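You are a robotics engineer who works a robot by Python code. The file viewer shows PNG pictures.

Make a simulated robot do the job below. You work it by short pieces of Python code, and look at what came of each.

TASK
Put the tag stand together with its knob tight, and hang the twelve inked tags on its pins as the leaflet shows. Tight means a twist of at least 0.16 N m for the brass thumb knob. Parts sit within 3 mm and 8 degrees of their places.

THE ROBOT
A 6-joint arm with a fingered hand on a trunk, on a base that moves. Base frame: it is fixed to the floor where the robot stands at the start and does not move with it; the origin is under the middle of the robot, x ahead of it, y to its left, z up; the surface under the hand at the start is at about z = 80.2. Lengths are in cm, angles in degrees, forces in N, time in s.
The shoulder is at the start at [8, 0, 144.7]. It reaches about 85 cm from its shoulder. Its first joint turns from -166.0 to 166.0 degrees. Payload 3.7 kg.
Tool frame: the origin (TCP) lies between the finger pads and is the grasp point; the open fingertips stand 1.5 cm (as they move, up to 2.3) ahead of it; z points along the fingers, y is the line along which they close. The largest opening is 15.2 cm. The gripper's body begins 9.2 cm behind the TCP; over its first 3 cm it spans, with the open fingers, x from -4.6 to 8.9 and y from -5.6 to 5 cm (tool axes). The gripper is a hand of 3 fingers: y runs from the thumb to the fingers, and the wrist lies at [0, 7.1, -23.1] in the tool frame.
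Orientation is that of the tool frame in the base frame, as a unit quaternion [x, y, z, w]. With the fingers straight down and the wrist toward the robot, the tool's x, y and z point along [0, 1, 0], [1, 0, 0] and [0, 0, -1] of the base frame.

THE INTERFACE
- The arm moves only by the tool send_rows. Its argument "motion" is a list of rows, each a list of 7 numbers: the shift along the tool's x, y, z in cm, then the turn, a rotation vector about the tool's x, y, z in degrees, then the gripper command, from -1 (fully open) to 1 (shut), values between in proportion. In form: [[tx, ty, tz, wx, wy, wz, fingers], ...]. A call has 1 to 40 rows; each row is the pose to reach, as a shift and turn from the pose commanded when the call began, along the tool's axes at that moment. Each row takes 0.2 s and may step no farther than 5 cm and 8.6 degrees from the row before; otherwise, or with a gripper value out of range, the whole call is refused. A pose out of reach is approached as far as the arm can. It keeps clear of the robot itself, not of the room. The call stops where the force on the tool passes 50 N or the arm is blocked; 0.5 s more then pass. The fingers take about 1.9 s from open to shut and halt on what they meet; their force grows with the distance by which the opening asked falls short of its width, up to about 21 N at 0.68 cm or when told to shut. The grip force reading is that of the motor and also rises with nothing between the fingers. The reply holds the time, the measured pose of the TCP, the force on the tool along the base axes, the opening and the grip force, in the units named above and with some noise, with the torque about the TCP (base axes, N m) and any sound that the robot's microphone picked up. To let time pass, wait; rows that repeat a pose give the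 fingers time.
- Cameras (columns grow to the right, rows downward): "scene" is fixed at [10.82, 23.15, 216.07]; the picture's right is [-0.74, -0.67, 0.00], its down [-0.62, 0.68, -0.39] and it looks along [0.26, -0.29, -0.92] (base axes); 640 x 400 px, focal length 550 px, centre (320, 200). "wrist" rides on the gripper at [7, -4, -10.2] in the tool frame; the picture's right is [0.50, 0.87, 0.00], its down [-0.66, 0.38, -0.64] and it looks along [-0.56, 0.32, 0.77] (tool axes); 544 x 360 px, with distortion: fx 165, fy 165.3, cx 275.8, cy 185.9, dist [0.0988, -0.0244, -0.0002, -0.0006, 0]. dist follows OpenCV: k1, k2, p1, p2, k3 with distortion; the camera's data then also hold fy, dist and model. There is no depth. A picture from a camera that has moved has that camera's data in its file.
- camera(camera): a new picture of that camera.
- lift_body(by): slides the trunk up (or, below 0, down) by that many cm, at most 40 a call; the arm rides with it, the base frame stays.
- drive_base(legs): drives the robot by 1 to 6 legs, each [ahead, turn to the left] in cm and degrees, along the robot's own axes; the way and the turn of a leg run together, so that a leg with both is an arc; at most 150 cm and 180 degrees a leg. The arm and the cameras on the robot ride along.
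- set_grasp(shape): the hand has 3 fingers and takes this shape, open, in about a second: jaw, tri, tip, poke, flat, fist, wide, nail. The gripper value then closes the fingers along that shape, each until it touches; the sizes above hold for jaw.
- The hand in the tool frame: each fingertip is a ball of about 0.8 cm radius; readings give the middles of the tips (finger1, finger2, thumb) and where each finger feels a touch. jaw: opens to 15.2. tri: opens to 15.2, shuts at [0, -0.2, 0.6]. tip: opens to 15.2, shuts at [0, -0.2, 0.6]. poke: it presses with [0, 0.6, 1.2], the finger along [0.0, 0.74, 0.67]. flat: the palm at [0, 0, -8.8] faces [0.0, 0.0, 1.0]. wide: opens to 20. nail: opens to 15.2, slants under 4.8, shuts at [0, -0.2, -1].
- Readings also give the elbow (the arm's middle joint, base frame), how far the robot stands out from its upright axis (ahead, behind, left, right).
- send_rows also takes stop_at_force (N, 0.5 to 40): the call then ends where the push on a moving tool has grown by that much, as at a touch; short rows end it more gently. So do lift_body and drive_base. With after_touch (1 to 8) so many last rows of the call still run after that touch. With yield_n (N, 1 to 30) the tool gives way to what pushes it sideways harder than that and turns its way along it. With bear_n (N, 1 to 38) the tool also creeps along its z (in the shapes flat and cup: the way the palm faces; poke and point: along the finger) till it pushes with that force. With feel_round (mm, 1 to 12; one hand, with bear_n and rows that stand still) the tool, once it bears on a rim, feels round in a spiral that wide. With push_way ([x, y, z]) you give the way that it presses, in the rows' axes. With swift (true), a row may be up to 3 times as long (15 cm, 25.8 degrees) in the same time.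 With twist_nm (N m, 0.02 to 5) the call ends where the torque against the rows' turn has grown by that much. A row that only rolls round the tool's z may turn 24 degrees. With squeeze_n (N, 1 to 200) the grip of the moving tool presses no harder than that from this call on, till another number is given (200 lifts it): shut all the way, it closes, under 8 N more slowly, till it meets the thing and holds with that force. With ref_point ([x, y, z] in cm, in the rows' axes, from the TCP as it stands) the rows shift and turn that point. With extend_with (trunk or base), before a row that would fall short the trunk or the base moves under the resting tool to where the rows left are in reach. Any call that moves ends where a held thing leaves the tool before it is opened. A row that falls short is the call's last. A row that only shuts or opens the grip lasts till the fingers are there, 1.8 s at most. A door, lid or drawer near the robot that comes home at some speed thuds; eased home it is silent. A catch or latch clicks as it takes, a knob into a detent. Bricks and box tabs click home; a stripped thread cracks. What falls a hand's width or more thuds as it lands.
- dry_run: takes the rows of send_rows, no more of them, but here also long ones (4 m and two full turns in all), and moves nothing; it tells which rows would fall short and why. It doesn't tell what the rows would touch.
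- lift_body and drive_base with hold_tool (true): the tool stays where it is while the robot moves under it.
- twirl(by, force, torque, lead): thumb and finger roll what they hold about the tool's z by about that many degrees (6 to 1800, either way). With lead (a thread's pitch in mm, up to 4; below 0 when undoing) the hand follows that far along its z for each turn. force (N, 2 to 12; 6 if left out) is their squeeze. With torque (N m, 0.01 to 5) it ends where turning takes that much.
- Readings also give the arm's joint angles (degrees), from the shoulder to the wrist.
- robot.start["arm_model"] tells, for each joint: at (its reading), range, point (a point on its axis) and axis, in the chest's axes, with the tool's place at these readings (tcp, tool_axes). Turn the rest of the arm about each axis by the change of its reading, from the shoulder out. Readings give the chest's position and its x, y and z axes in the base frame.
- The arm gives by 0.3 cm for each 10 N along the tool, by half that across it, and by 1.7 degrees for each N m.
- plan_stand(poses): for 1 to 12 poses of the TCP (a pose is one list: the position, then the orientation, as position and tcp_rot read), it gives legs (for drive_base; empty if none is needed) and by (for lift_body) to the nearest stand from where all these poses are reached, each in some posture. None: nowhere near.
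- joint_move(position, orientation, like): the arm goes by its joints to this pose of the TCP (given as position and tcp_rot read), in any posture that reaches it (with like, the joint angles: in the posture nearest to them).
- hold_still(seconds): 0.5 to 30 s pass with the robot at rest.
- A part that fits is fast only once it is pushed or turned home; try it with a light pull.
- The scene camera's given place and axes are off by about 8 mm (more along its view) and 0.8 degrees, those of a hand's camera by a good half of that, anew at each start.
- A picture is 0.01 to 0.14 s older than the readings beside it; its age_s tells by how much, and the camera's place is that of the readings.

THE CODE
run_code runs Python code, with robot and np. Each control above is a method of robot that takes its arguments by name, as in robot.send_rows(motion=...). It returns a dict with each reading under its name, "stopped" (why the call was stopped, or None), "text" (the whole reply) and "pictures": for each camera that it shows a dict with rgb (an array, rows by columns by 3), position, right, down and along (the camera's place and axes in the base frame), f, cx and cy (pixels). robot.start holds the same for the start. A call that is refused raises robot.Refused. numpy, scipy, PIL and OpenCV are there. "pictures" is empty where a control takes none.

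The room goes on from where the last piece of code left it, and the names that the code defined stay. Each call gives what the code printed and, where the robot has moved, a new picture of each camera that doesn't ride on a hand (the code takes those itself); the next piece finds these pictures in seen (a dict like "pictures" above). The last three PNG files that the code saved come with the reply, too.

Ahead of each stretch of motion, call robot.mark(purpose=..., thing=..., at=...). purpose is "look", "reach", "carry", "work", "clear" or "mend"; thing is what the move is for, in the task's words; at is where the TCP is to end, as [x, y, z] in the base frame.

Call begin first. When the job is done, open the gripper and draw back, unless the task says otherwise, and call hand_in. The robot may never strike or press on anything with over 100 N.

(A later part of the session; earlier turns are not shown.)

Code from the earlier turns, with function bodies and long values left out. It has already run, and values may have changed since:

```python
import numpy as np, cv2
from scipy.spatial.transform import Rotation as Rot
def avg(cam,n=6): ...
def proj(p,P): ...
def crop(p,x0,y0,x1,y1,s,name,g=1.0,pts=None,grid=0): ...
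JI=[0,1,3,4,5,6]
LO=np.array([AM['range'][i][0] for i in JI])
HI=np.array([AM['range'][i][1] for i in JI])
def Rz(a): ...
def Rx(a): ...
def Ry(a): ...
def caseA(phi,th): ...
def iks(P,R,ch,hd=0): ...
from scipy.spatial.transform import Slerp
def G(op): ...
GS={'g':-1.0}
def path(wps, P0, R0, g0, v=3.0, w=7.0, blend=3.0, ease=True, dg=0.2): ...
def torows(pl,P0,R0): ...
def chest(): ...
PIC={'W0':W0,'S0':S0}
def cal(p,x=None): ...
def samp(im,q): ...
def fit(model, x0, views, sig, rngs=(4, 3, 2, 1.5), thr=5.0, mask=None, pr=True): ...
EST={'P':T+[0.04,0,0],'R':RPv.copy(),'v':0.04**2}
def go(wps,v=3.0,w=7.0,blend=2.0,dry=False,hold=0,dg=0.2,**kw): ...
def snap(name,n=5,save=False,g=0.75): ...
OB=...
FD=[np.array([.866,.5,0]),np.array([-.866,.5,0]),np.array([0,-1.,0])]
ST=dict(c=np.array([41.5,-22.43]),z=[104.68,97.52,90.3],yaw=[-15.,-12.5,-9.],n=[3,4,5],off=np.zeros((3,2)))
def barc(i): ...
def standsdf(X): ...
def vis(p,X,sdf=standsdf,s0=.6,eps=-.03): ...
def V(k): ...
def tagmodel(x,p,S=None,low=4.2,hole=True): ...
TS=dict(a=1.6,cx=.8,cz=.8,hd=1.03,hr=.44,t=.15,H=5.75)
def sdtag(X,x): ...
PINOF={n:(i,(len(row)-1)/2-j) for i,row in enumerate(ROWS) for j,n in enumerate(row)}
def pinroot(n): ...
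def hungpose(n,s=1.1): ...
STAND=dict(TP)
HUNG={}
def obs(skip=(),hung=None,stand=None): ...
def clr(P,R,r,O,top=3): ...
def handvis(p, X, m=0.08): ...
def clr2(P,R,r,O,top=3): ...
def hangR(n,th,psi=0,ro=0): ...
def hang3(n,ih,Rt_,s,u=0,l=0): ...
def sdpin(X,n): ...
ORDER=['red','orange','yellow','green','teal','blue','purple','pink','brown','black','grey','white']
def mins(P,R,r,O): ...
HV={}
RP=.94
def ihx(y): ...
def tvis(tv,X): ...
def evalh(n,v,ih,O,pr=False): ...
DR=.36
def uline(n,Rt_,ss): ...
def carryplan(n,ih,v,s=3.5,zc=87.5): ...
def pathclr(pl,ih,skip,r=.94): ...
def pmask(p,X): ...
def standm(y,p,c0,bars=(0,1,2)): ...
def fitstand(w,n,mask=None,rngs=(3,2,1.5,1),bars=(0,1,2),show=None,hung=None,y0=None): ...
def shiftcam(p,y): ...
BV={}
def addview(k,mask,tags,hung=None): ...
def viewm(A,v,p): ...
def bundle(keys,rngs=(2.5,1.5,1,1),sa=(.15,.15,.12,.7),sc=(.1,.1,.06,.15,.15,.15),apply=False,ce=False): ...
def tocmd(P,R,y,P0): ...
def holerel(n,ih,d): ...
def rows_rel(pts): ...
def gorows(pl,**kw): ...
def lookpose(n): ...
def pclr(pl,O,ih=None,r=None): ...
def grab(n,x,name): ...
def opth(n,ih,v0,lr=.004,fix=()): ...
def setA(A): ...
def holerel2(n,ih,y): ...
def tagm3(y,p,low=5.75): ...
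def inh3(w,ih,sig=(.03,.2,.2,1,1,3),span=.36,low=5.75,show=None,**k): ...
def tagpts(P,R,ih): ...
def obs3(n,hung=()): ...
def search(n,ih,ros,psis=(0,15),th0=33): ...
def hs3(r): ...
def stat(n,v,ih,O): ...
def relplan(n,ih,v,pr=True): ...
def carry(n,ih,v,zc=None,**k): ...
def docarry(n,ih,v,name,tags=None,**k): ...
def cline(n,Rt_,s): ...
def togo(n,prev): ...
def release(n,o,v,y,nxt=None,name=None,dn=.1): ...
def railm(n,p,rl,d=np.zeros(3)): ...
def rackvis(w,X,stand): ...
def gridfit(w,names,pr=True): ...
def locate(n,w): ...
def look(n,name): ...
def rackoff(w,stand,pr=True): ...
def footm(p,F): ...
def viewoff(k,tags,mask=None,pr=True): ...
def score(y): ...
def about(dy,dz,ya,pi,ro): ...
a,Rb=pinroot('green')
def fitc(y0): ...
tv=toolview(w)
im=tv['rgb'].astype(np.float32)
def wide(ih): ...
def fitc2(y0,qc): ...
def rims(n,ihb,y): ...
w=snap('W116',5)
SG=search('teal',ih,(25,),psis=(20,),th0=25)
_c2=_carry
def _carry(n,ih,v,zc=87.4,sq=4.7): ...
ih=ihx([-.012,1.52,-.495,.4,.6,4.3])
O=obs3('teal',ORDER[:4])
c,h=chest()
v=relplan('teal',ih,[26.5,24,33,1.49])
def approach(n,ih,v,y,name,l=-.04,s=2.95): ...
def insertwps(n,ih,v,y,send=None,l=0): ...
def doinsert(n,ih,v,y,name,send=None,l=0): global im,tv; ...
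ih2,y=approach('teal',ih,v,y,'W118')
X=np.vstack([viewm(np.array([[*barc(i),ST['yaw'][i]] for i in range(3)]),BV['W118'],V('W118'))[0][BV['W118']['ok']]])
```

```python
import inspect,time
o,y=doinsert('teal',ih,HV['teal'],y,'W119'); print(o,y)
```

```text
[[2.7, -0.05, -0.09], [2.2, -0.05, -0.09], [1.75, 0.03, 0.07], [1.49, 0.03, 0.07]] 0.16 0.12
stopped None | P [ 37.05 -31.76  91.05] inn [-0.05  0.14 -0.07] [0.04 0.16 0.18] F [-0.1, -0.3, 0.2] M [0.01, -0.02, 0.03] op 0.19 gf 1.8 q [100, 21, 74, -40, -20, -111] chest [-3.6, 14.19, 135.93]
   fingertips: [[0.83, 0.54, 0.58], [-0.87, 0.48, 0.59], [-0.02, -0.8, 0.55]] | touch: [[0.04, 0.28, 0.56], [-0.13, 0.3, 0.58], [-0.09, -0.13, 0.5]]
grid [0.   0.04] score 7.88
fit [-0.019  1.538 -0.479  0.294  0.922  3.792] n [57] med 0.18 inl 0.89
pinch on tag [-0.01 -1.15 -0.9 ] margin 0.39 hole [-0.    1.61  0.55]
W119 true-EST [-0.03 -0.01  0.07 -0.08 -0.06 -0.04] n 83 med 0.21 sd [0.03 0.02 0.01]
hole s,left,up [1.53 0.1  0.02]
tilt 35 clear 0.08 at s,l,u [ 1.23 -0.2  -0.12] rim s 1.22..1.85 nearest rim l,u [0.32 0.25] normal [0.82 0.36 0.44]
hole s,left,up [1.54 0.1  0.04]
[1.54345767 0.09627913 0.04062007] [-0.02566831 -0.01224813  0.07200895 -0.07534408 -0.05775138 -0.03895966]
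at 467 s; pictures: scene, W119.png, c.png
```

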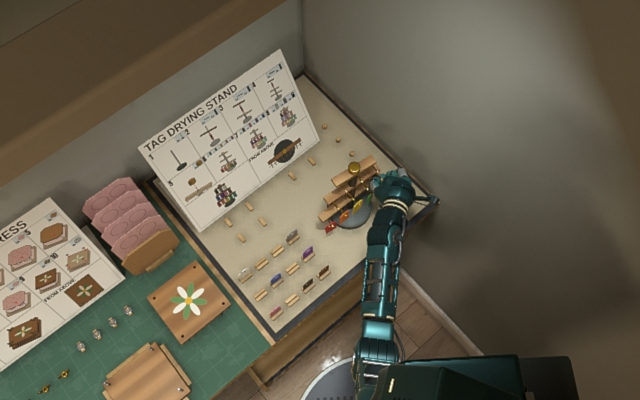

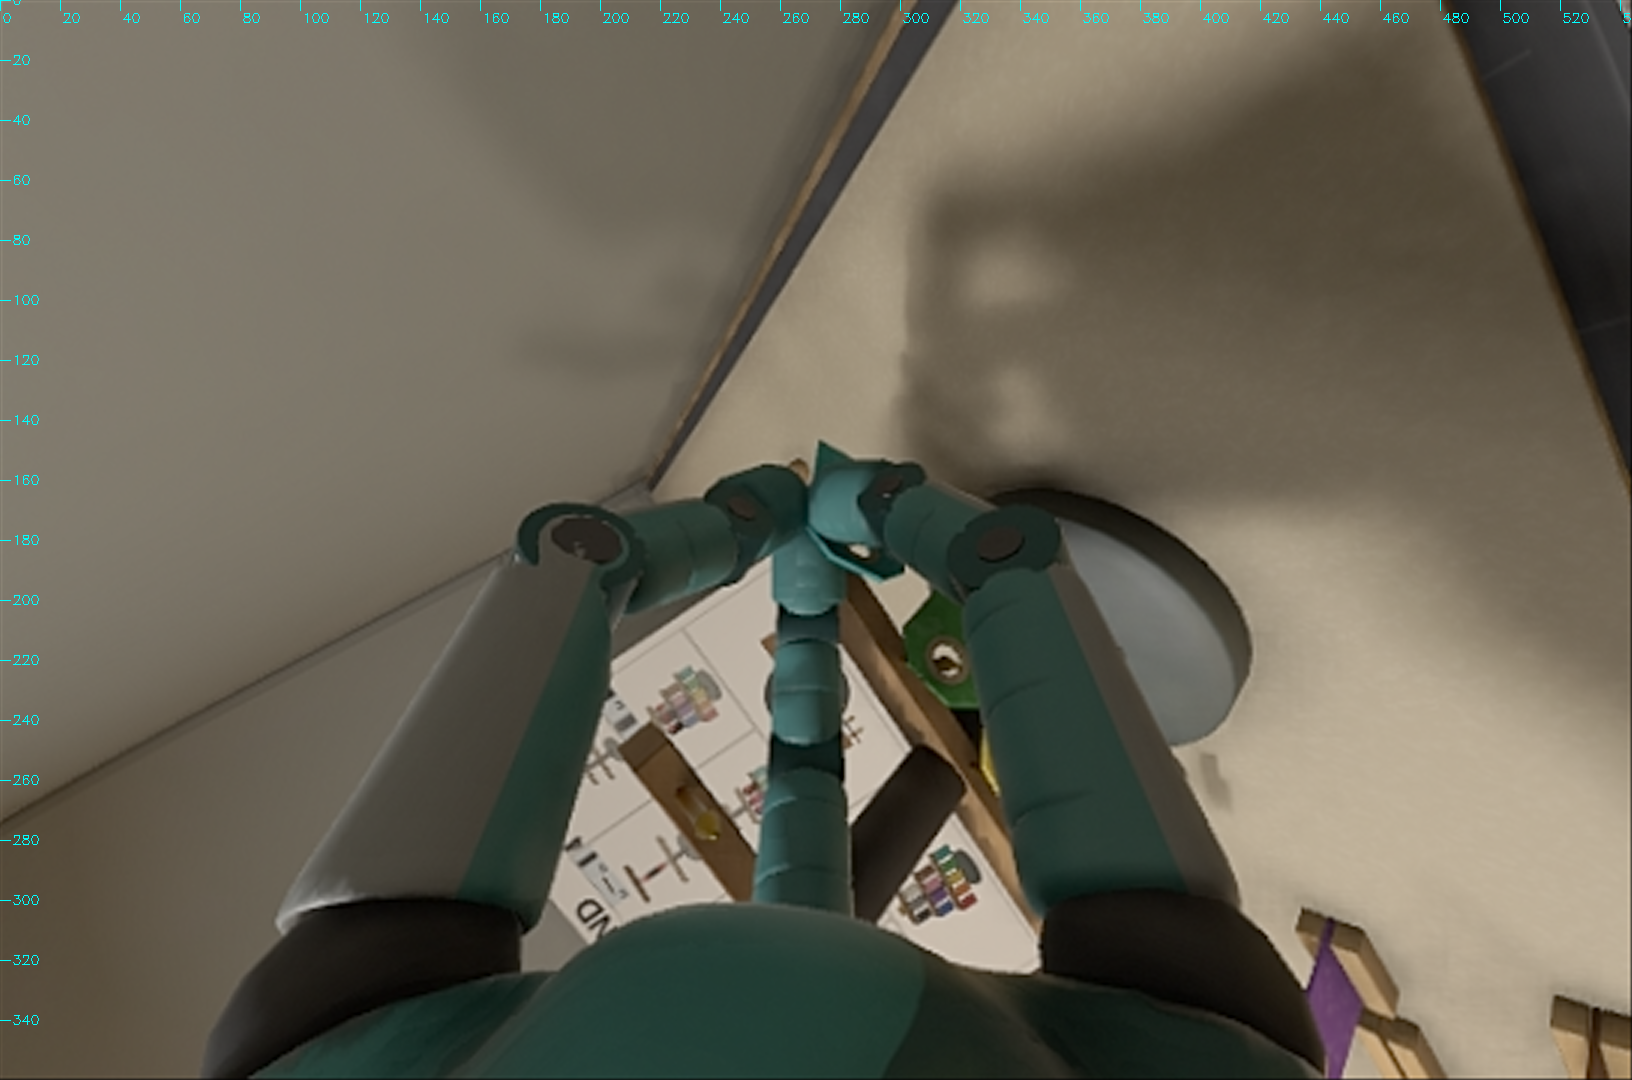

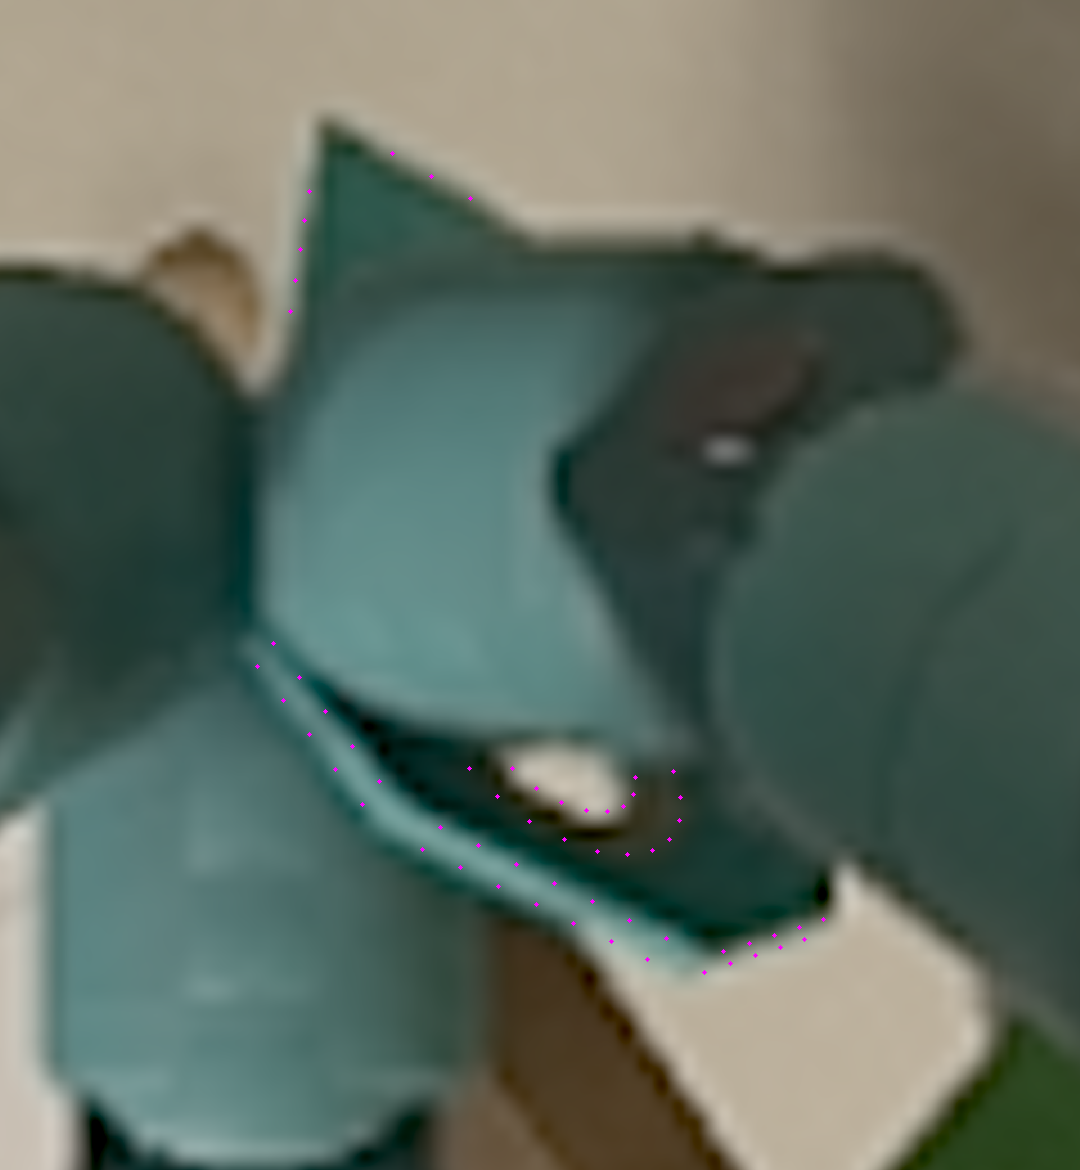

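```python
print(G(1.5),G(1.05),G(.4),GS,RP,DR,FD,TS,HUNG,PINOF)
```

```text
0.8026315789473684 0.8618421052631579 0.9473684210526315 {'g': 0.9947368421052633} 0.94 0.36 [array([0.866, 0.5  , 0.   ]), array([-0.866,  0.5  ,  0.   ]), array([ 0., -1.,  0.])] {'a': 1.6, 'cx': 0.8, 'cz': 0.8, 'hd': 1.03, 'hr': 0.44, 't': 0.15, 'H': 5.75} {'red': array([ 39.87451352, -13.40341831,  90.58924983,  -8.82261983,   0.        ,   0.        ]), 'orange': array([ 39.22095638, -17.74454294,  90.58924983,  18.17738017,   0.        ,   0.        ]), 'yellow': array([ 38.55800592, -22.08618306,  90.59037781,  19.1957275 ,   0.        ,   0.        ]), 'green': array([ 37.8860746 , -26.42445556,  90.59037781,  36.1957275 ,   0.        ,   0.        ])} {'black': (0, 1.0), 'grey': (0, 0.0), 'white': (0, -1.0), 'blue': (1, 1.5), 'purple': (1, 0.5), 'pink': (1, -0.5), 'brown': (1, -1.5), 'red': (2, 2.0), 'orange': (2, 1.0), 'yellow': (2, 0.0), 'green': (2, -1.0), 'teal': (2, -2.0)}
at 467 s; pictures: none, as the robot has not moved
```

```python
def pushpose(n,s,th,r=1.5,u=-.28,l=0,az=0):
    a,Rb=pinroot(n); R=Rb@Rz(az)@caseA(0,th)@Rz(-120)
    mid=R@((FD[1]+FD[2])/2*r+[0,0,.6])
    return a+Rb@[-(s+.075+.8),l,u]-mid,R
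c,h=chest()
for n in ['teal','yellow','red','brown','blue','white','black']:
  for th in(30,40,50):
    P,R=pushpose(n,1.1,th); Rb=pinroot(n)[1]
    O={'stand':standsdf,'wall':OB['wall']}
    for m in ORDER:
        O['p_'+m]=(lambda X,m=m:sdpin(X,m))
        if m!=n: O[m]=(lambda X,x=hungpose(m,1.2):sdtag(X,x))
    print(n,th,np.round([Rb.T@(P+R@(FD[i]*1.5+[0,0,.6])-pinroot(n)[0]) for i in range(3)],2).tolist() if n=='teal' else '',clr2(P,R,1.5,O,4),[np.round(q[JI]).astype(int).tolist() for q in iks(P,R,c,h) if q[5]<0])
print(LO,HI)
w=PIC['W119']; a,Rb=pinroot('teal'); print(proj(shiftcam(w,y),np.array([a-Rb[:,0]*s for s in(0,1.5,1.95,2.5)])))
```

```text
teal 30 [[-3.92, 0.0, -1.4], [-1.98, 1.3, -0.28], [-1.97, -1.3, -0.28]] [(-0.46, 'brown/f2'), (0.27, 'p_teal/thumb'), (0.43, 'green/f2'), (0.61, 'pink/f2')] []
teal 40 [[-3.7, 0.0, -1.73], [-1.98, 1.3, -0.28], [-1.97, -1.3, -0.28]] [(-0.05, 'brown/f2'), (0.27, 'p_teal/thumb'), (0.52, 'green/f2'), (1.07, 'p_green/f2')] []
teal 50 [[-3.42, 0.0, -2.0], [-1.98, 1.3, -0.28], [-1.97, -1.3, -0.28]] [(0.27, 'brown/f2'), (0.27, 'p_teal/thumb'), (0.59, 'green/f2'), (1.1, 'p_green/f2')] [[115, 26, 60, 66, -28, 153]]
yellow 30  [(-0.25, 'pink/thumb'), (0.17, 'purple/f2'), (0.27, 'p_yellow/thumb'), (0.33, 'brown/thumb')] [[102, 18, 87, 10, -46, -161]]
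yellow 40  [(0.15, 'pink/thumb'), (0.27, 'p_yellow/thumb'), (0.5, 'purple/f2'), (0.52, 'green/thumb')] [[105, 14, 86, 23, -36, -168]]
yellow 50  [(0.27, 'p_yellow/thumb'), (0.48, 'pink/thumb'), (0.59, 'green/thumb'), (0.59, 'orange/f2')] []
red 30  [(0.27, 'p_red/thumb'), (0.39, 'blue/thumb'), (0.43, 'orange/thumb'), (0.92, 'purple/thumb')] [[92, 8, 102, -2, -50, -147]]
red 40  [(0.27, 'p_red/thumb'), (0.52, 'orange/thumb'), (0.73, 'blue/thumb'), (1.07, 'p_orange/thumb')] [[95, 3, 101, 7, -37, -150]]
red 50  [(0.27, 'p_red/thumb'), (0.59, 'orange/thumb'), (1.07, 'blue/thumb'), (1.1, 'p_orange/thumb')] [[98, 0, 97, 24, -23, -161]]
brown 30  [(-0.23, 'white/f2'), (0.27, 'p_brown/thumb'), (0.43, 'pink/f2'), (0.68, 'grey/f2')] [[106, 27, 88, 9, -56, -159]]
brown 40  [(0.15, 'white/f2'), (0.27, 'p_brown/thumb'), (0.52, 'pink/f2'), (1.07, 'p_pink/f2')] [[109, 23, 89, 19, -46, -162]]
brown 50  [(0.27, 'p_brown/thumb'), (0.48, 'white/f2'), (0.59, 'pink/f2'), (1.1, 'p_pink/f2')] [[112, 19, 87, 33, -36, -169]]
blue 30  [(0.04, 'black/thumb'), (0.27, 'p_blue/thumb'), (0.43, 'purple/thumb'), (0.7, 'grey/thumb')] [[92, 14, 110, -6, -64, -144]]
blue 40  [(0.27, 'p_blue/thumb'), (0.4, 'black/thumb'), (0.52, 'purple/thumb'), (1.07, 'p_purple/thumb')] [[95, 8, 111, 0, -51, -143]]
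blue 50  [(0.27, 'p_blue/thumb'), (0.59, 'purple/thumb'), (0.73, 'black/thumb'), (1.1, 'p_purple/thumb')] [[97, 3, 109, 7, -37, -144]]
white 30  [(0.27, 'p_white/thumb'), (0.43, 'grey/f2'), (1.06, 'p_grey/f2'), (1.17, 'stand/f2')] [[104, 29, 101, 3, -71, -153]]
white 40  [(0.27, 'p_white/thumb'), (0.52, 'grey/f2'), (1.07, 'p_grey/f2'), (1.18, 'stand/f2')] [[106, 24, 104, 10, -61, -152]]
white 50  [(0.27, 'p_white/thumb'), (0.59, 'grey/f2'), (1.1, 'p_grey/f2'), (1.18, 'stand/f2')] [[109, 19, 104, 18, -49, -153]]
black 30  [(0.27, 'p_black/thumb'), (0.43, 'grey/thumb'), (1.06, 'p_grey/thumb'), (1.17, 'stand/thumb')] [[93, 22, 115, -6, -77, -145]]
black 40  [(0.27, 'p_black/thumb'), (0.52, 'grey/thumb'), (1.07, 'p_grey/thumb'), (1.18, 'stand/thumb')] [[96, 15, 118, -1, -65, -142]]
black 50  [(0.27, 'p_black/thumb'), (0.59, 'grey/thumb'), (1.1, 'p_grey/thumb'), (1.18, 'stand/thumb')] [[99, 9, 118, 5, -51, -141]]
[-164.  -66.    2. -164. -115. -172.] [164. 124. 147. 164.  55. 172.]
Traceback (most recent call last):
  File "code251", line 15, in <module>
    w=PIC['W119']; a,Rb=pinroot('teal'); print(proj(shiftcam(w,y),np.array([a-Rb[:,0]*s for s in(0,1.5,1.95,2.5)])))
                                                    ~~~~~~~~^^^^^
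  File "code211", line 2, in shiftcam
    q=dict(p); Rr=Rot.from_rotvec(np.radians(y[3:6])).as_matrix(); P,R=toolpose(p['raw'])
                                                                                ~^^^^^^^
KeyError: 'raw'
at 467 s; pictures: none, as the robot has not moved
```

```python
def pushpose(n,s,th,ro=0,r=1.55,u=-.3,l=0):
    a,Rb=pinroot(n); R=Rb@Ry(-th)@Rx(-ro)@caseA(0,0)@Rz(-120); e=Rb.T@R@(FD[1]-FD[2]); R=Rb@Rz(np.degrees(np.arctan2(e[0],e[1])))@Rb.T@R
    mid=R@((FD[1]+FD[2])/2*r+[0,0,.6])
    return a+Rb@[-(s+.075+.8),l,u]-mid,R
print(EST['R'].round(2), JI)
for th,ro in[(25,0),(20,0),(20,10),(25,10),(25,15),(30,15),(25,20),(15,0),(15,10)]:
  for n in ['teal','green','red']:
    out=[]
    for s in(1.05,3.4):
        P,R=pushpose(n,s,th,ro); out.append([np.round(q[JI]).astype(int).tolist() for q in iks(P,R,c,h) if q[5]<0])
    P,R=pushpose(n,1.05,th,ro); Rb=pinroot(n)[1]
    O={'stand':standsdf,'wall':OB['wall']}
    for m in ORDER:
        O['p_'+m]=(lambda X,m=m:sdpin(X,m))
        if m in ORDER[:5]: O[m]=(lambda X,x=hungpose(m,1.05):sdtag(X,x))
    print(th,ro,n,np.round([Rb.T@(P+R@(FD[i]*1.55+[0,0,.6])-pinroot(n)[0]) for i in (1,2)],2).tolist() if n=='teal' else '',clr2(P,R,1.55,O,4),out,'turn %.0f'%np.degrees(Rot.from_matrix(R@EST['R'].T).magnitude()))
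```

```text
[[-0.86  0.06  0.51]
 [-0.24  0.84 -0.49]
 [-0.46 -0.54 -0.71]] [0, 1, 3, 4, 5, 6]
25 0 teal [[-1.93, 1.34, -0.3], [-1.92, -1.34, -0.3]] [(-0.03, 'teal/f2'), (0.23, 'p_brown/f2'), (0.32, 'p_teal/thumb'), (0.41, 'green/f2')] [[[107, 33, 65, 14, -43, -171]], []] turn 29
25 0 green  [(-0.03, 'green/f2'), (0.32, 'p_green/thumb'), (0.41, 'teal/thumb'), (0.41, 'yellow/f2')] [[[104, 26, 77, 9, -47, -165]], [[106, 23, 81, 11, -50, -167]]] turn 29
25 0 red  [(-0.03, 'red/f2'), (0.32, 'p_red/thumb'), (0.41, 'orange/thumb'), (1.01, 'p_orange/thumb')] [[[90, 10, 101, -6, -55, -147]], [[92, 7, 105, -3, -56, -150]]] turn 29
20 0 teal [[-1.93, 1.34, -0.3], [-1.93, -1.34, -0.3]] [(-0.1, 'p_brown/f2'), (-0.06, 'teal/f2'), (0.32, 'green/f2'), (0.32, 'p_teal/thumb')] [[[106, 35, 63, 8, -46, -168]], [[108, 32, 69, 10, -49, -171]]] turn 32
20 0 green  [(-0.06, 'green/f2'), (0.06, 'p_pink/f2'), (0.1, 'p_white/palm'), (0.32, 'p_green/thumb')] [[[102, 28, 75, 4, -51, -163]], [[104, 25, 80, 6, -54, -165]]] turn 32
20 0 red  [(-0.06, 'red/f2'), (0.32, 'orange/thumb'), (0.32, 'p_red/thumb'), (0.86, 'p_blue/thumb')] [[[88, 13, 100, -9, -61, -148]], [[91, 10, 104, -7, -62, -150]]] turn 32
20 10 teal [[-1.93, 1.32, -0.52], [-1.93, -1.32, -0.08]] [(-0.11, 'green/f2'), (-0.06, 'teal/f2'), (0.27, 'p_teal/thumb'), (0.49, 'p_green/f2')] [[[103, 29, 70, 1, -40, -167]], [[105, 27, 75, 4, -43, -170]]] turn 28
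20 10 green  [(-0.61, 'p_brown/thumb'), (-0.11, 'yellow/f2'), (-0.06, 'green/f2'), (0.27, 'p_green/thumb')] [[[99, 23, 81, -4, -45, -161]], [[102, 21, 85, -1, -46, -165]]] turn 28
20 10 red  [(-0.06, 'red/f2'), (-0.04, 'p_blue/thumb'), (0.27, 'p_red/thumb'), (0.63, 'orange/thumb')] [[[84, 10, 101, -20, -54, -144]], [[86, 6, 106, -17, -55, -147]]] turn 28
25 10 teal [[-1.93, 1.33, -0.51], [-1.93, -1.33, -0.09]] [(-0.03, 'teal/f2'), (0.03, 'green/f2'), (0.27, 'p_teal/thumb'), (0.5, 'p_green/f2')] [[[105, 28, 71, 8, -37, -170]], []] turn 25
25 10 green  [(-0.19, 'p_brown/thumb'), (-0.03, 'green/f2'), (0.03, 'yellow/f2'), (0.27, 'p_green/thumb')] [[[101, 21, 82, 3, -40, -164]], [[104, 19, 86, 6, -42, -167]]] turn 25
25 10 red  [(-0.03, 'red/f2'), (0.27, 'p_red/thumb'), (0.5, 'p_blue/thumb'), (0.66, 'orange/thumb')] [[[86, 7, 103, -16, -49, -144]], [[88, 4, 107, -13, -49, -147]]] turn 25
25 15 teal [[-1.93, 1.3, -0.61], [-1.92, -1.3, 0.01]] [(-0.1, 'green/f2'), (-0.03, 'teal/f2'), (0.25, 'p_teal/thumb'), (0.27, 'p_green/f2')] [[[104, 25, 73, 6, -33, -170]], []] turn 24
25 15 green  [(-0.56, 'p_brown/thumb'), (-0.1, 'yellow/f2'), (-0.03, 'green/f2'), (0.25, 'p_green/thumb')] [[[100, 19, 83, -1, -36, -163]], [[103, 16, 87, 3, -38, -167]]] turn 24
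25 15 red  [(-0.03, 'red/f2'), (0.23, 'p_blue/thumb'), (0.25, 'p_red/thumb'), (0.77, 'orange/thumb')] [[[84, 5, 103, -22, -45, -142]], [[86, 2, 107, -19, -45, -145]]] turn 24
30 15 teal [[-1.93, 1.31, -0.6], [-1.93, -1.31, 0.0]] [(0.0, 'teal/f2'), (0.06, 'green/f2'), (0.25, 'p_teal/thumb'), (0.31, 'p_green/f2')] [[], []] turn 21
30 15 green  [(-0.0, 'green/thumb'), (0.05, 'p_brown/thumb'), (0.06, 'yellow/f2'), (0.25, 'p_green/thumb')] [[[102, 18, 83, 8, -32, -168]], []] turn 21
30 15 red  [(-0.0, 'red/f2'), (0.25, 'p_red/thumb'), (0.78, 'orange/thumb'), (0.79, 'p_blue/thumb')] [[[86, 3, 103, -17, -38, -142]], [[89, 0, 107, -14, -38, -146]]] turn 21
25 20 teal [[-1.93, 1.28, -0.72], [-1.93, -1.28, 0.12]] [(-0.17, 'green/f2'), (-0.02, 'teal/f2'), (0.03, 'p_green/f2'), (0.23, 'p_teal/thumb')] [[[103, 23, 75, 3, -28, -171]], []] turn 23
25 20 green  [(-0.67, 'p_brown/thumb'), (-0.17, 'yellow/f2'), (-0.02, 'green/f2'), (0.03, 'p_yellow/f2')] [[[99, 17, 84, -4, -31, -162]], [[102, 14, 88, 0, -33, -167]]] turn 23
25 20 red  [(-0.02, 'red/f2'), (0.1, 'p_blue/thumb'), (0.23, 'p_red/thumb'), (0.87, 'orange/thumb')] [[[82, 4, 102, -28, -41, -138]], [[84, 0, 106, -25, -40, -141]]] turn 23
15 0 teal [[-1.93, 1.34, -0.3], [-1.93, -1.34, -0.3]] [(-0.26, 'p_brown/f2'), (-0.09, 'teal/f2'), (0.24, 'green/f2'), (0.32, 'p_teal/thumb')] [[[104, 38, 61, 3, -49, -166]], [[106, 34, 66, 5, -52, -169]]] turn 35
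15 0 green  [(-0.64, 'p_white/palm'), (-0.17, 'p_pink/f2'), (-0.09, 'green/f2'), (0.24, 'p_brown/thumb')] [[[100, 31, 73, -1, -55, -162]], [[103, 28, 78, 1, -57, -164]]] turn 35
15 0 red  [(-0.09, 'red/f2'), (0.24, 'orange/thumb'), (0.32, 'p_red/thumb'), (0.55, 'p_blue/thumb')] [[[87, 16, 97, -12, -66, -148]], [[89, 13, 102, -10, -67, -151]]] turn 35
15 10 teal [[-1.93, 1.32, -0.53], [-1.93, -1.32, -0.07]] [(-0.24, 'green/f2'), (-0.11, 'teal/f2'), (0.25, 'p_white/palm'), (0.27, 'p_teal/thumb')] [[[101, 32, 69, -5, -44, -164]], [[103, 29, 74, -3, -46, -167]]] turn 31
15 10 green  [(-0.85, 'p_brown/thumb'), (-0.48, 'p_white/palm'), (-0.24, 'yellow/f2'), (-0.11, 'green/f2')] [[[97, 26, 79, -9, -49, -159]], [[100, 23, 84, -7, -50, -163]]] turn 31
15 10 red  [(-0.47, 'p_blue/thumb'), (-0.11, 'red/f2'), (0.27, 'p_red/thumb'), (0.61, 'orange/thumb')] [[[82, 12, 100, -23, -60, -145]], [[84, 9, 104, -21, -60, -147]]] turn 31
at 467 s; pictures: none, as the robot has not moved
```

```python
print([ (j['range']) for j in robot.start['arm_model']['joints']] if 'joints' in robot.start['arm_model'] else robot.start['arm_model'])
def pobs(n,row):
    O={'stand':standsdf,'wall':OB['wall']}
    for m in ORDER:
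        if m!=n: O['p_'+m]=(lambda X,m=m:sdpin(X,m))
        if m in row and m!=n: O[m]=(lambda X,x=hungpose(m,1.05):sdtag(X,x))
    return O
HI0,LO0=HI.copy(),LO.copy(); HI[5]=180; LO[5]=-180
for th,ro in[(30,0),(27,0),(25,0),(25,-4),(22,-5),(20,-7),(18,-8)]:
    n='teal'; P,R=pushpose(n,1.05,th,ro); P2,_=pushpose(n,3.2,th,ro)
    print(th,ro,clr2(P,R,1.55,pobs(n,ORDER[:5]),3),clr2(P2,R,1.55,pobs(n,ORDER[:5]),1),[[[int(q[6]) for q in iks(Px,R,c+[0,0,dz],h) if q[5]<0] for Px in(P,P2)] for dz in(0,-5,-10)])
HI[:]=HI0; LO[:]=LO0
```

```text
{'at': [12.2, 49.25, 0.0, 26.81, -8.63, -115.17, -13.1], 'range': [[-164.0, 164.0], [-66.0, 124.0], [0.0, 0.0], [2.0, 147.0], [-164.0, 164.0], [-115.0, 55.0], [-172.0, 172.0]], 'point': [[7.99, 0.01, 9.83], [7.99, 0.01, 0.01], [15.58, -1.63, -6.68], [35.5, -5.94, -19.61], [42.62, -7.48, -25.03], [59.51, -11.13, -29.32], [55.01, -11.13, -34.68]], 'axis': [[0.0, 0.0, -1.0], [-0.2113, -0.9774, 0.0], [0.0, 0.0, 0.0], [-0.2113, -0.9774, 0.0], [0.9486, -0.2051, -0.2409], [-0.1736, -0.974, 0.1457], [-0.6428, 0.0, -0.7661]], 'slides': [False, False, False, False, False, False, False], 'tcp': [52.44, -11.13, -52.38], 'tool_axes': [[-0.0001, 1.0, 0.0], [1.0, 0.0001, 0.0], [0.0, 0.0, -1.0]]}
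30 0 [(0.46, 'green/f2'), (0.68, 'p_brown/f2'), (1.01, 'p_green/f2')] [(1.79, 'p_green/f2')] [[[-174], [-176]], [[-169], [-171]], [[-165], [-167]]]
27 0 [(0.4, 'p_brown/f2'), (0.43, 'green/f2'), (1.01, 'p_green/f2')] [(1.73, 'p_green/f2')] [[[-171], [-173]], [[-168], [-170]], [[-165], [-167]]]
25 0 [(0.23, 'p_brown/f2'), (0.41, 'green/f2'), (1.01, 'p_green/f2')] [(1.69, 'p_green/f2')] [[[-170], [-172]], [[-167], [-169]], [[-165], [-167]]]
25 -4 [(-0.14, 'p_brown/f2'), (0.52, 'green/f2'), (1.06, 'stand/f2')] [(1.58, 'p_brown/f2')] [[[-170], [-172]], [[-167], [-168]], [[-164], [-166]]]
22 -5 [(-0.51, 'p_brown/f2'), (0.52, 'green/f2'), (1.01, 'stand/f2')] [(1.22, 'p_brown/f2')] [[[-169], [-171]], [[-166], [-168]], [[-164], [-166]]]
20 -7 [(-0.86, 'p_brown/f2'), (0.56, 'green/f2'), (0.96, 'stand/f2')] [(0.91, 'p_brown/f2')] [[[-169], [-170]], [[-166], [-168]], [[-164], [-165]]]
18 -8 [(-1.03, 'p_brown/f2'), (0.58, 'green/f2'), (0.75, 'stand/f2')] [(0.66, 'p_brown/f2')] [[[-168], [-170]], [[-166], [-167]], [[-164], [-165]]]
at 467 s; pictures: none, as the robot has not moved
```

```python
def pushpose(n,s,th=28,ro=0,r=1.55,u=-.3,l=0,az=0):
    a,Rb=pinroot(n); R=Rb@Ry(-th)@Rx(-ro)@caseA(0,0)@Rz(-120); e=Rb.T@R@(FD[1]-FD[2]); R=Rb@Rz(az+np.degrees(np.arctan2(e[0],e[1])))@Rb.T@R
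    mid=R@((FD[1]+FD[2])/2*r+[0,0,.6])
    return a+Rb@[-(s+.075+.8),l,u]-mid,R
for az in(-3,0,3):
    print(az,[[np.round(q[JI]).astype(int).tolist() for q in iks(*pushpose('teal',s,27,2,az=az),c,h) if q[5]<0] for s in(1.05,3.3)])
def relrows(n,o,v,y,dn=.1):
    Rb=pinroot(n)[1]; P0=EST['P'].copy(); R0=EST['R'].copy(); e=np.array([0,-o[1],.04-o[2]]); d1=v[4:7]; d2=v[7:10]
    ds=[e+[0,0,-dn],e+d1*[.65,.7,.5],e+d1+d2*.15,e+d1+d2*.6,e+d1+d2]; gs=[GS['g']]+[G(1.05)]*4
    pl=[(P0+Rb@d,R0,g) for d,g in zip(ds,gs)]
    O=obs3(n,[m for m in HUNG]); O.pop('wall'); K=list(O)
    print('release',[ '%s %.2f'%(K[m.argmin()],m.min()) for m in[mins(P+y[:3],R,[RP,RP,.86] if g>G(.5) else [1.32]*3,O) for P,R,g in pl]])
    return pl
pl=relrows('teal',o,HV['teal'],y,.07)
```

```text
-3 [[[107, 30, 68, 10, -40, -166]], [[109, 27, 73, 13, -43, -169]]]
0 [[[107, 31, 67, 16, -41, -172]], []]
3 [[], []]
release ['own 0.12', 'stand 0.18', 'stand 0.43', 'stand 0.31', 'stand 0.18']
at 467 s; pictures: none, as the robot has not moved
```

```python
def relpush(n,o,v,y,dn=.07,th=27.5,ro=1,az=-3,move=True):
    pl=relrows(n,o,v,y,dn); P0,R0=EST['P'].copy(),EST['R'].copy(); Rb=pinroot(n)[1]; Pe=pl[-1][0]
    Pp,Rp=tocmd(*pushpose(n,3.3,th,ro,az=az),y,P0); sl=Slerp([0,1],Rot.from_matrix([R0,Rp]))
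    wps=[(Pe-Rb[:,0]*2.3+[0,0,.2],R0,None),(Pp-Rb[:,0]*.3+[0,0,.5],sl(.8).as_matrix(),G(1.55)),(Pp,Rp,G(1.55))]
    p2=path(wps,Pe,R0,G(1.05),[1.0,1,.7],7,1.5,True,.2); HUNG[n]=hungpose(n,1.75); HUNG[n][3]+=v[1]
    m=pclr([(P+y[:3],R,g) for P,R,g in p2],obs()); t=robot.dry_run(motion=torows(pl+p2,P0,R0))['text']; print(len(p2),t)
    if m<.1 or 'every row is in reach' not in t or not move: print('NOT MOVED'); HUNG.pop(n); return False
    robot.mark(purpose='clear',thing=n+' tag',at=[float(t) for t in Pp]); gorows(pl+p2); return True
if relpush('teal',o,HV['teal'],y):
    w=snap('W120',6,True); crop(cal(avg('scene',2)),305,150,395,245,12,'s.png',g=.7)
```

```text
release ['own 0.12', 'stand 0.18', 'stand 0.43', 'stand 0.31', 'stand 0.18']
hand 0.45:pins/f2 0.55:pins/f2 0.76:pins/f2 1.00:teal/f2 0.92:teal/f2 0.97:teal/f2 0.90:teal/f2 0.81:teal/f2
ik ok True q5 [-21, -22, -31, -41] q3 [76, 80, 80, 74]
8 every row is in reach
fingertips at the last pose, as now bent (base frame): [[33.4, -30.0, 88.7], [34.7, -29.5, 89.4], [34.4, -31.0, 89.4]]
stopped None | P [ 33.87 -30.27  89.61] inn [ 0.04 -0.2  -0.07] [-0.18 -0.18  0.14] F [0.3, 0.4, -0.4] M [0.0, 0.02, 0.03] op 1.45 gf 0.1 q [109, 28, 72, 15, -42, -169] chest [-3.57, 14.11, 136.01]
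   fingertips: [[1.28, 0.76, 0.61], [-1.3, 0.8, 0.6], [0.0, -1.5, 0.68]]
at 470 s; pictures: scene, W120.png, s.png
```

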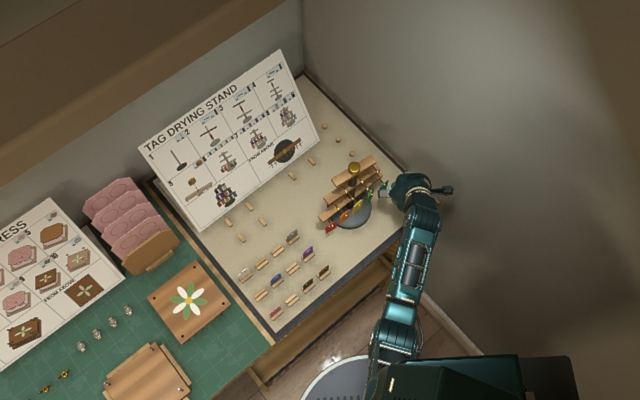

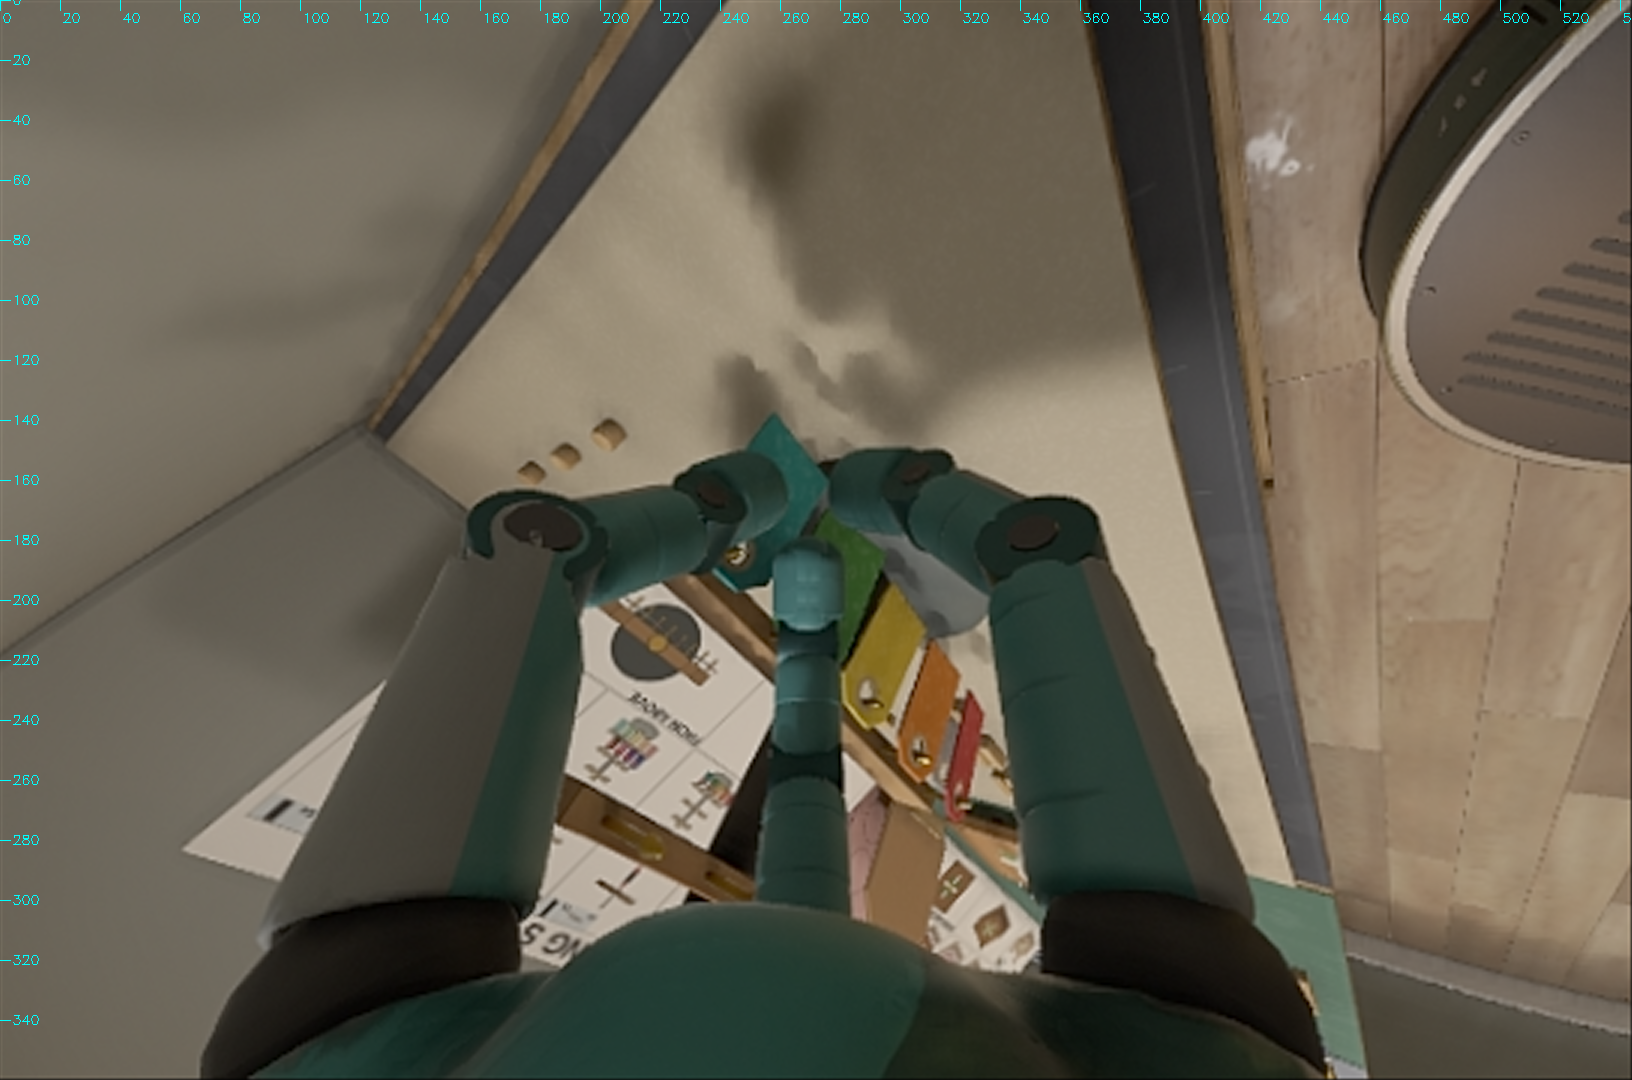

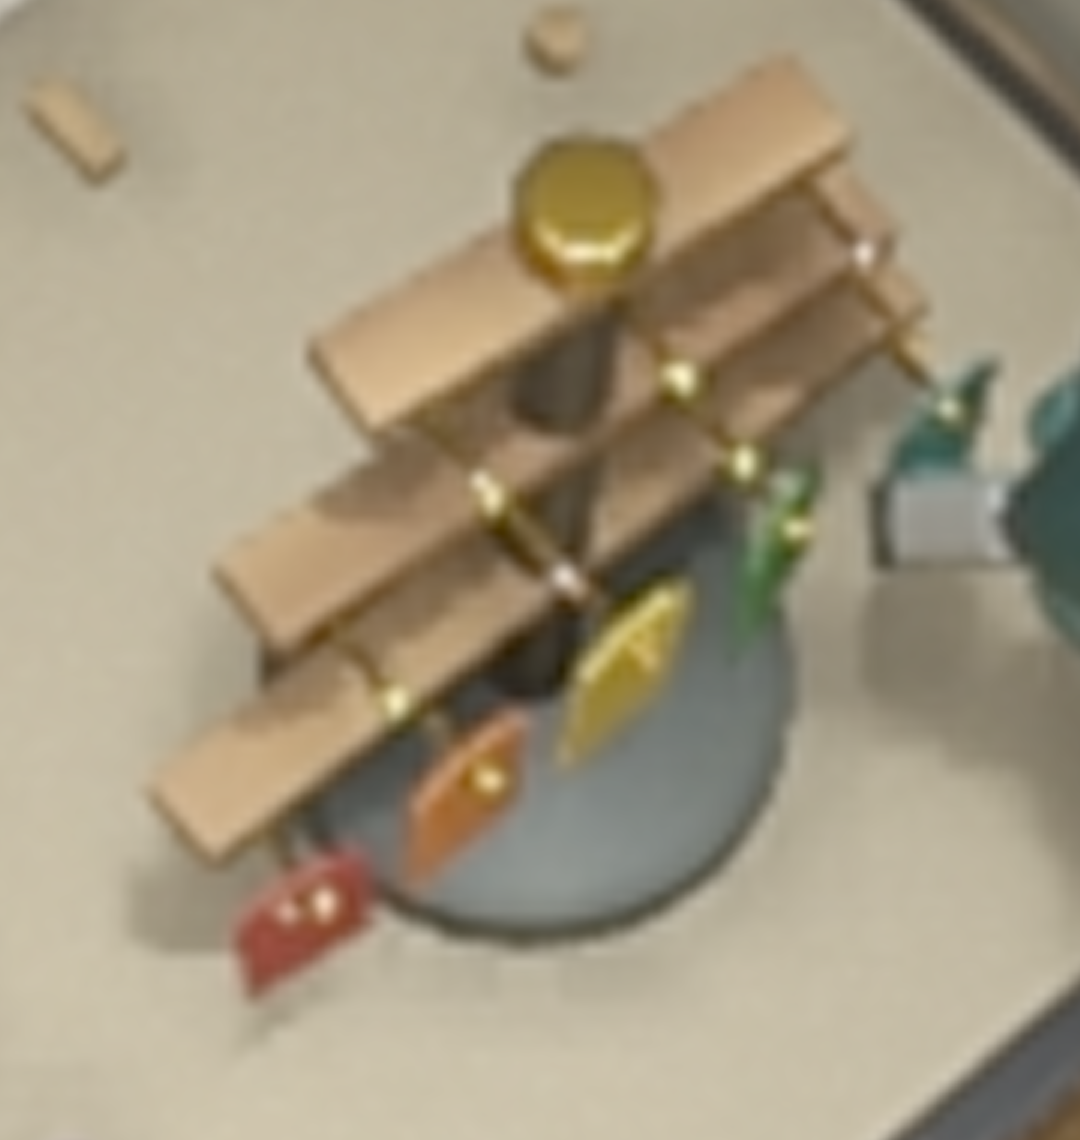

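```python
y=viewoff('W120',list(STAND),handvis)
p=shiftcam(V('W120'),y); X=np.vstack([tagmodel(HUNG[m],p)[0] for m in ORDER[:5]]+[[pinroot(m)[0]-pinroot(m)[1][:,0]*s for s in(0,1,1.95,2.5)] for m in ORDER[:9]])
crop(p,200,125,350,285,8,'c.png',g=.6,pts=X)
```

```text
W120 true-EST [-0.05  0.02  0.03 -0.03  0.    0.01] n 30 med 0.25 sd [0.09 0.08 0.04]
at 470 s; pictures: c.png
```

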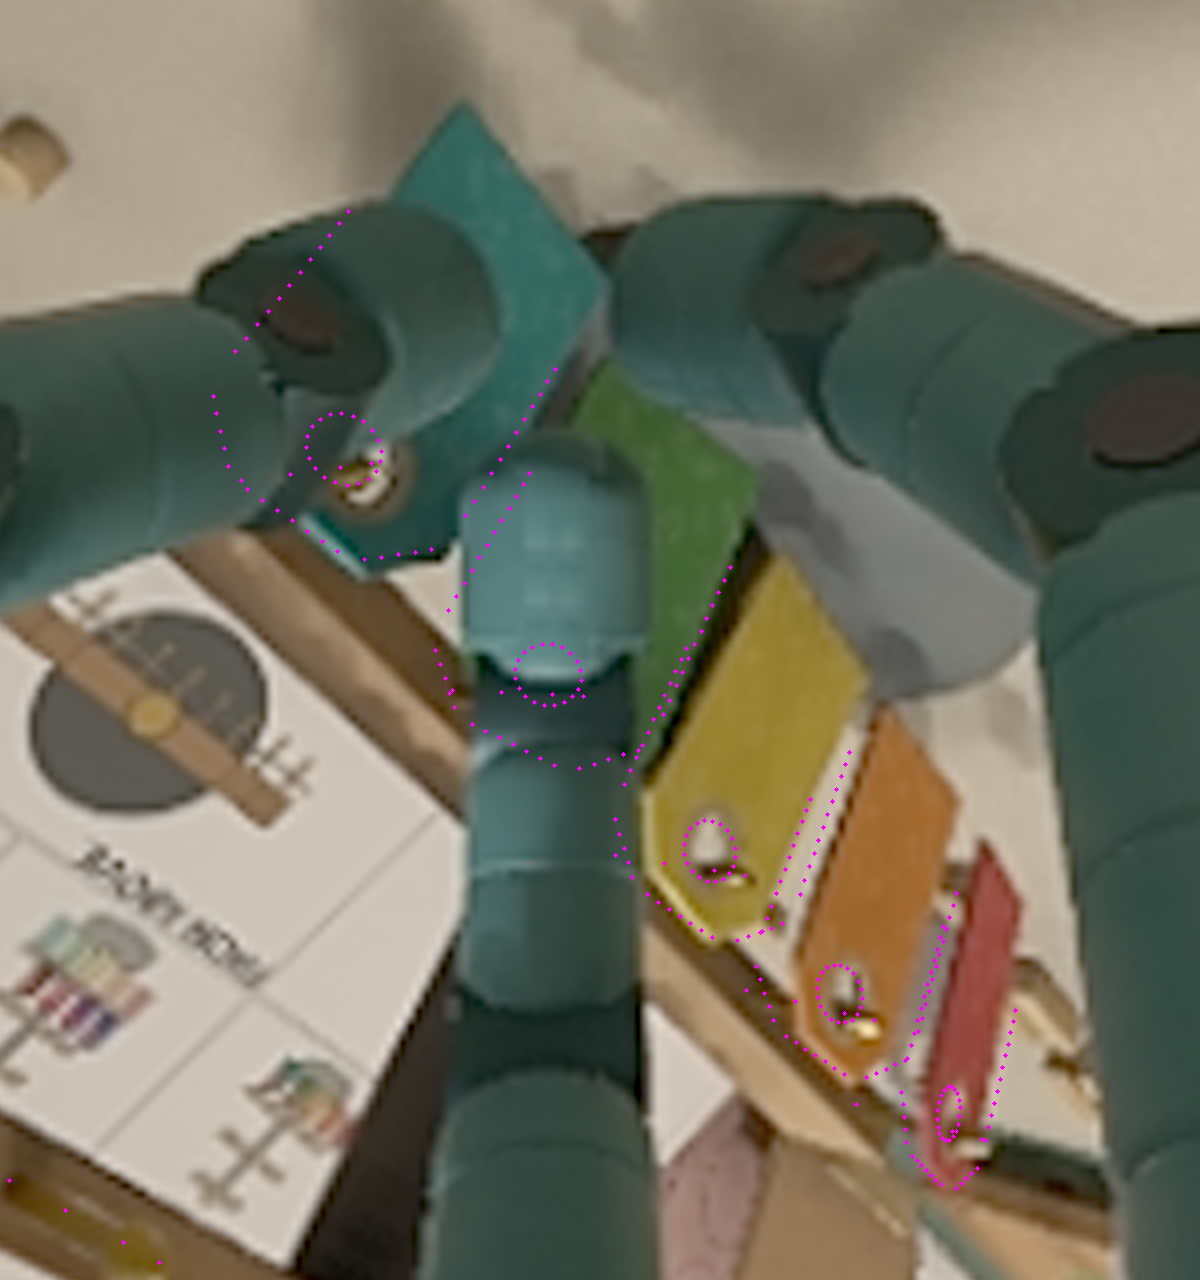

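```python
def hp(n,z):
    a,Rb=pinroot(n); Q=Rb@Rz(z[1])@Ry(z[2])@Rx(z[3]); top=a+Rb@[-z[0],z[4],.16+z[5]]
    return np.r_[top+Q@[0,0,1.03-.44],Rot.from_matrix(Q).as_euler('ZYX',degrees=True)]
def fithung(n,views,z0=None,others=(),mask=handvis,grid=True,sig=(.3,10,2,1,.02,.02),ss=np.arange(.5,2.4,.1),ys=np.arange(-20,51,5)):
    def vis2(p,X):
        ok=mask(p,X) if p.get('raw') is not None and 'tips' in p['raw'] else np.ones(len(X),bool)
        sdf=lambda Y:np.minimum.reduce([standsdf(Y)]+[sdtag(Y,x)-.08 for x in others])
        return ok&vis(p,X,sdf)
    def score(z):
        t=0;k=0
        for p in views:
            im=p['rgb'].astype(np.float32); X,T=tagmodel(hp(n,z),p,low=5.75); q=proj(p,X); tt=proj(p,X+T*.01)-q; tt/=np.linalg.norm(tt,axis=1)[:,None]; nn=np.c_[-tt[:,1],tt[:,0]]
            g=np.linalg.norm(samp(im,(q+nn*.6)[:,None])-samp(im,(q-nn*.6)[:,None]),axis=2)[:,0]; ok=mask(p,X) if 'raw' in p and 'tips' in p['raw'] else np.ones(len(X),bool)
            t+=np.sqrt(g[ok]).sum(); k+=ok.sum()
        return t/(k+6)
    if z0 is None:
        S=np.array([[score([s,a,0,0,0,0]) for a in ys] for s in ss]); i,j=np.unravel_index(S.argmax(),S.shape); z0=[ss[i],ys[j],0,0,0,0]
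    z=fit(lambda z,p:tagmodel(hp(n,z),p,low=5.75),z0,views,sig,rngs=(1.2,1,1),thr=3,mask=vis2,pr=True); return z
ZH={}
for m in ORDER[:5][::-1]:
    print(m,end=' '); ZH[m]=fithung(m,[p],others=[hp(k,ZH[k]) for k in ZH])
X=np.vstack([tagmodel(hp(m,ZH[m]),p,low=5.75)[0] for m in ORDER[:5]]); crop(p,200,125,350,285,8,'c.png',g=.6,pts=X[handvis(p,X)])
```

```text
teal fit [ 2.131  4.944 -1.013  0.373  0.02   0.019] n [35] med 0.08 inl 0.74
green fit [ 2.229 37.825  1.383  0.699 -0.002 -0.   ] n [11] med 0.22 inl 0.73
yellow fit [ 1.513 10.578  2.542  1.754 -0.001 -0.003] n [40] med 0.24 inl 0.75
orange fit [ 1.809  1.845  0.766 -0.165  0.005  0.022] n [52] med 0.2 inl 0.77
red fit [ 0.666 11.716 -0.21  -0.028 -0.    -0.001] n [11] med 0.65 inl 0.45
at 470 s; pictures: c.png
```

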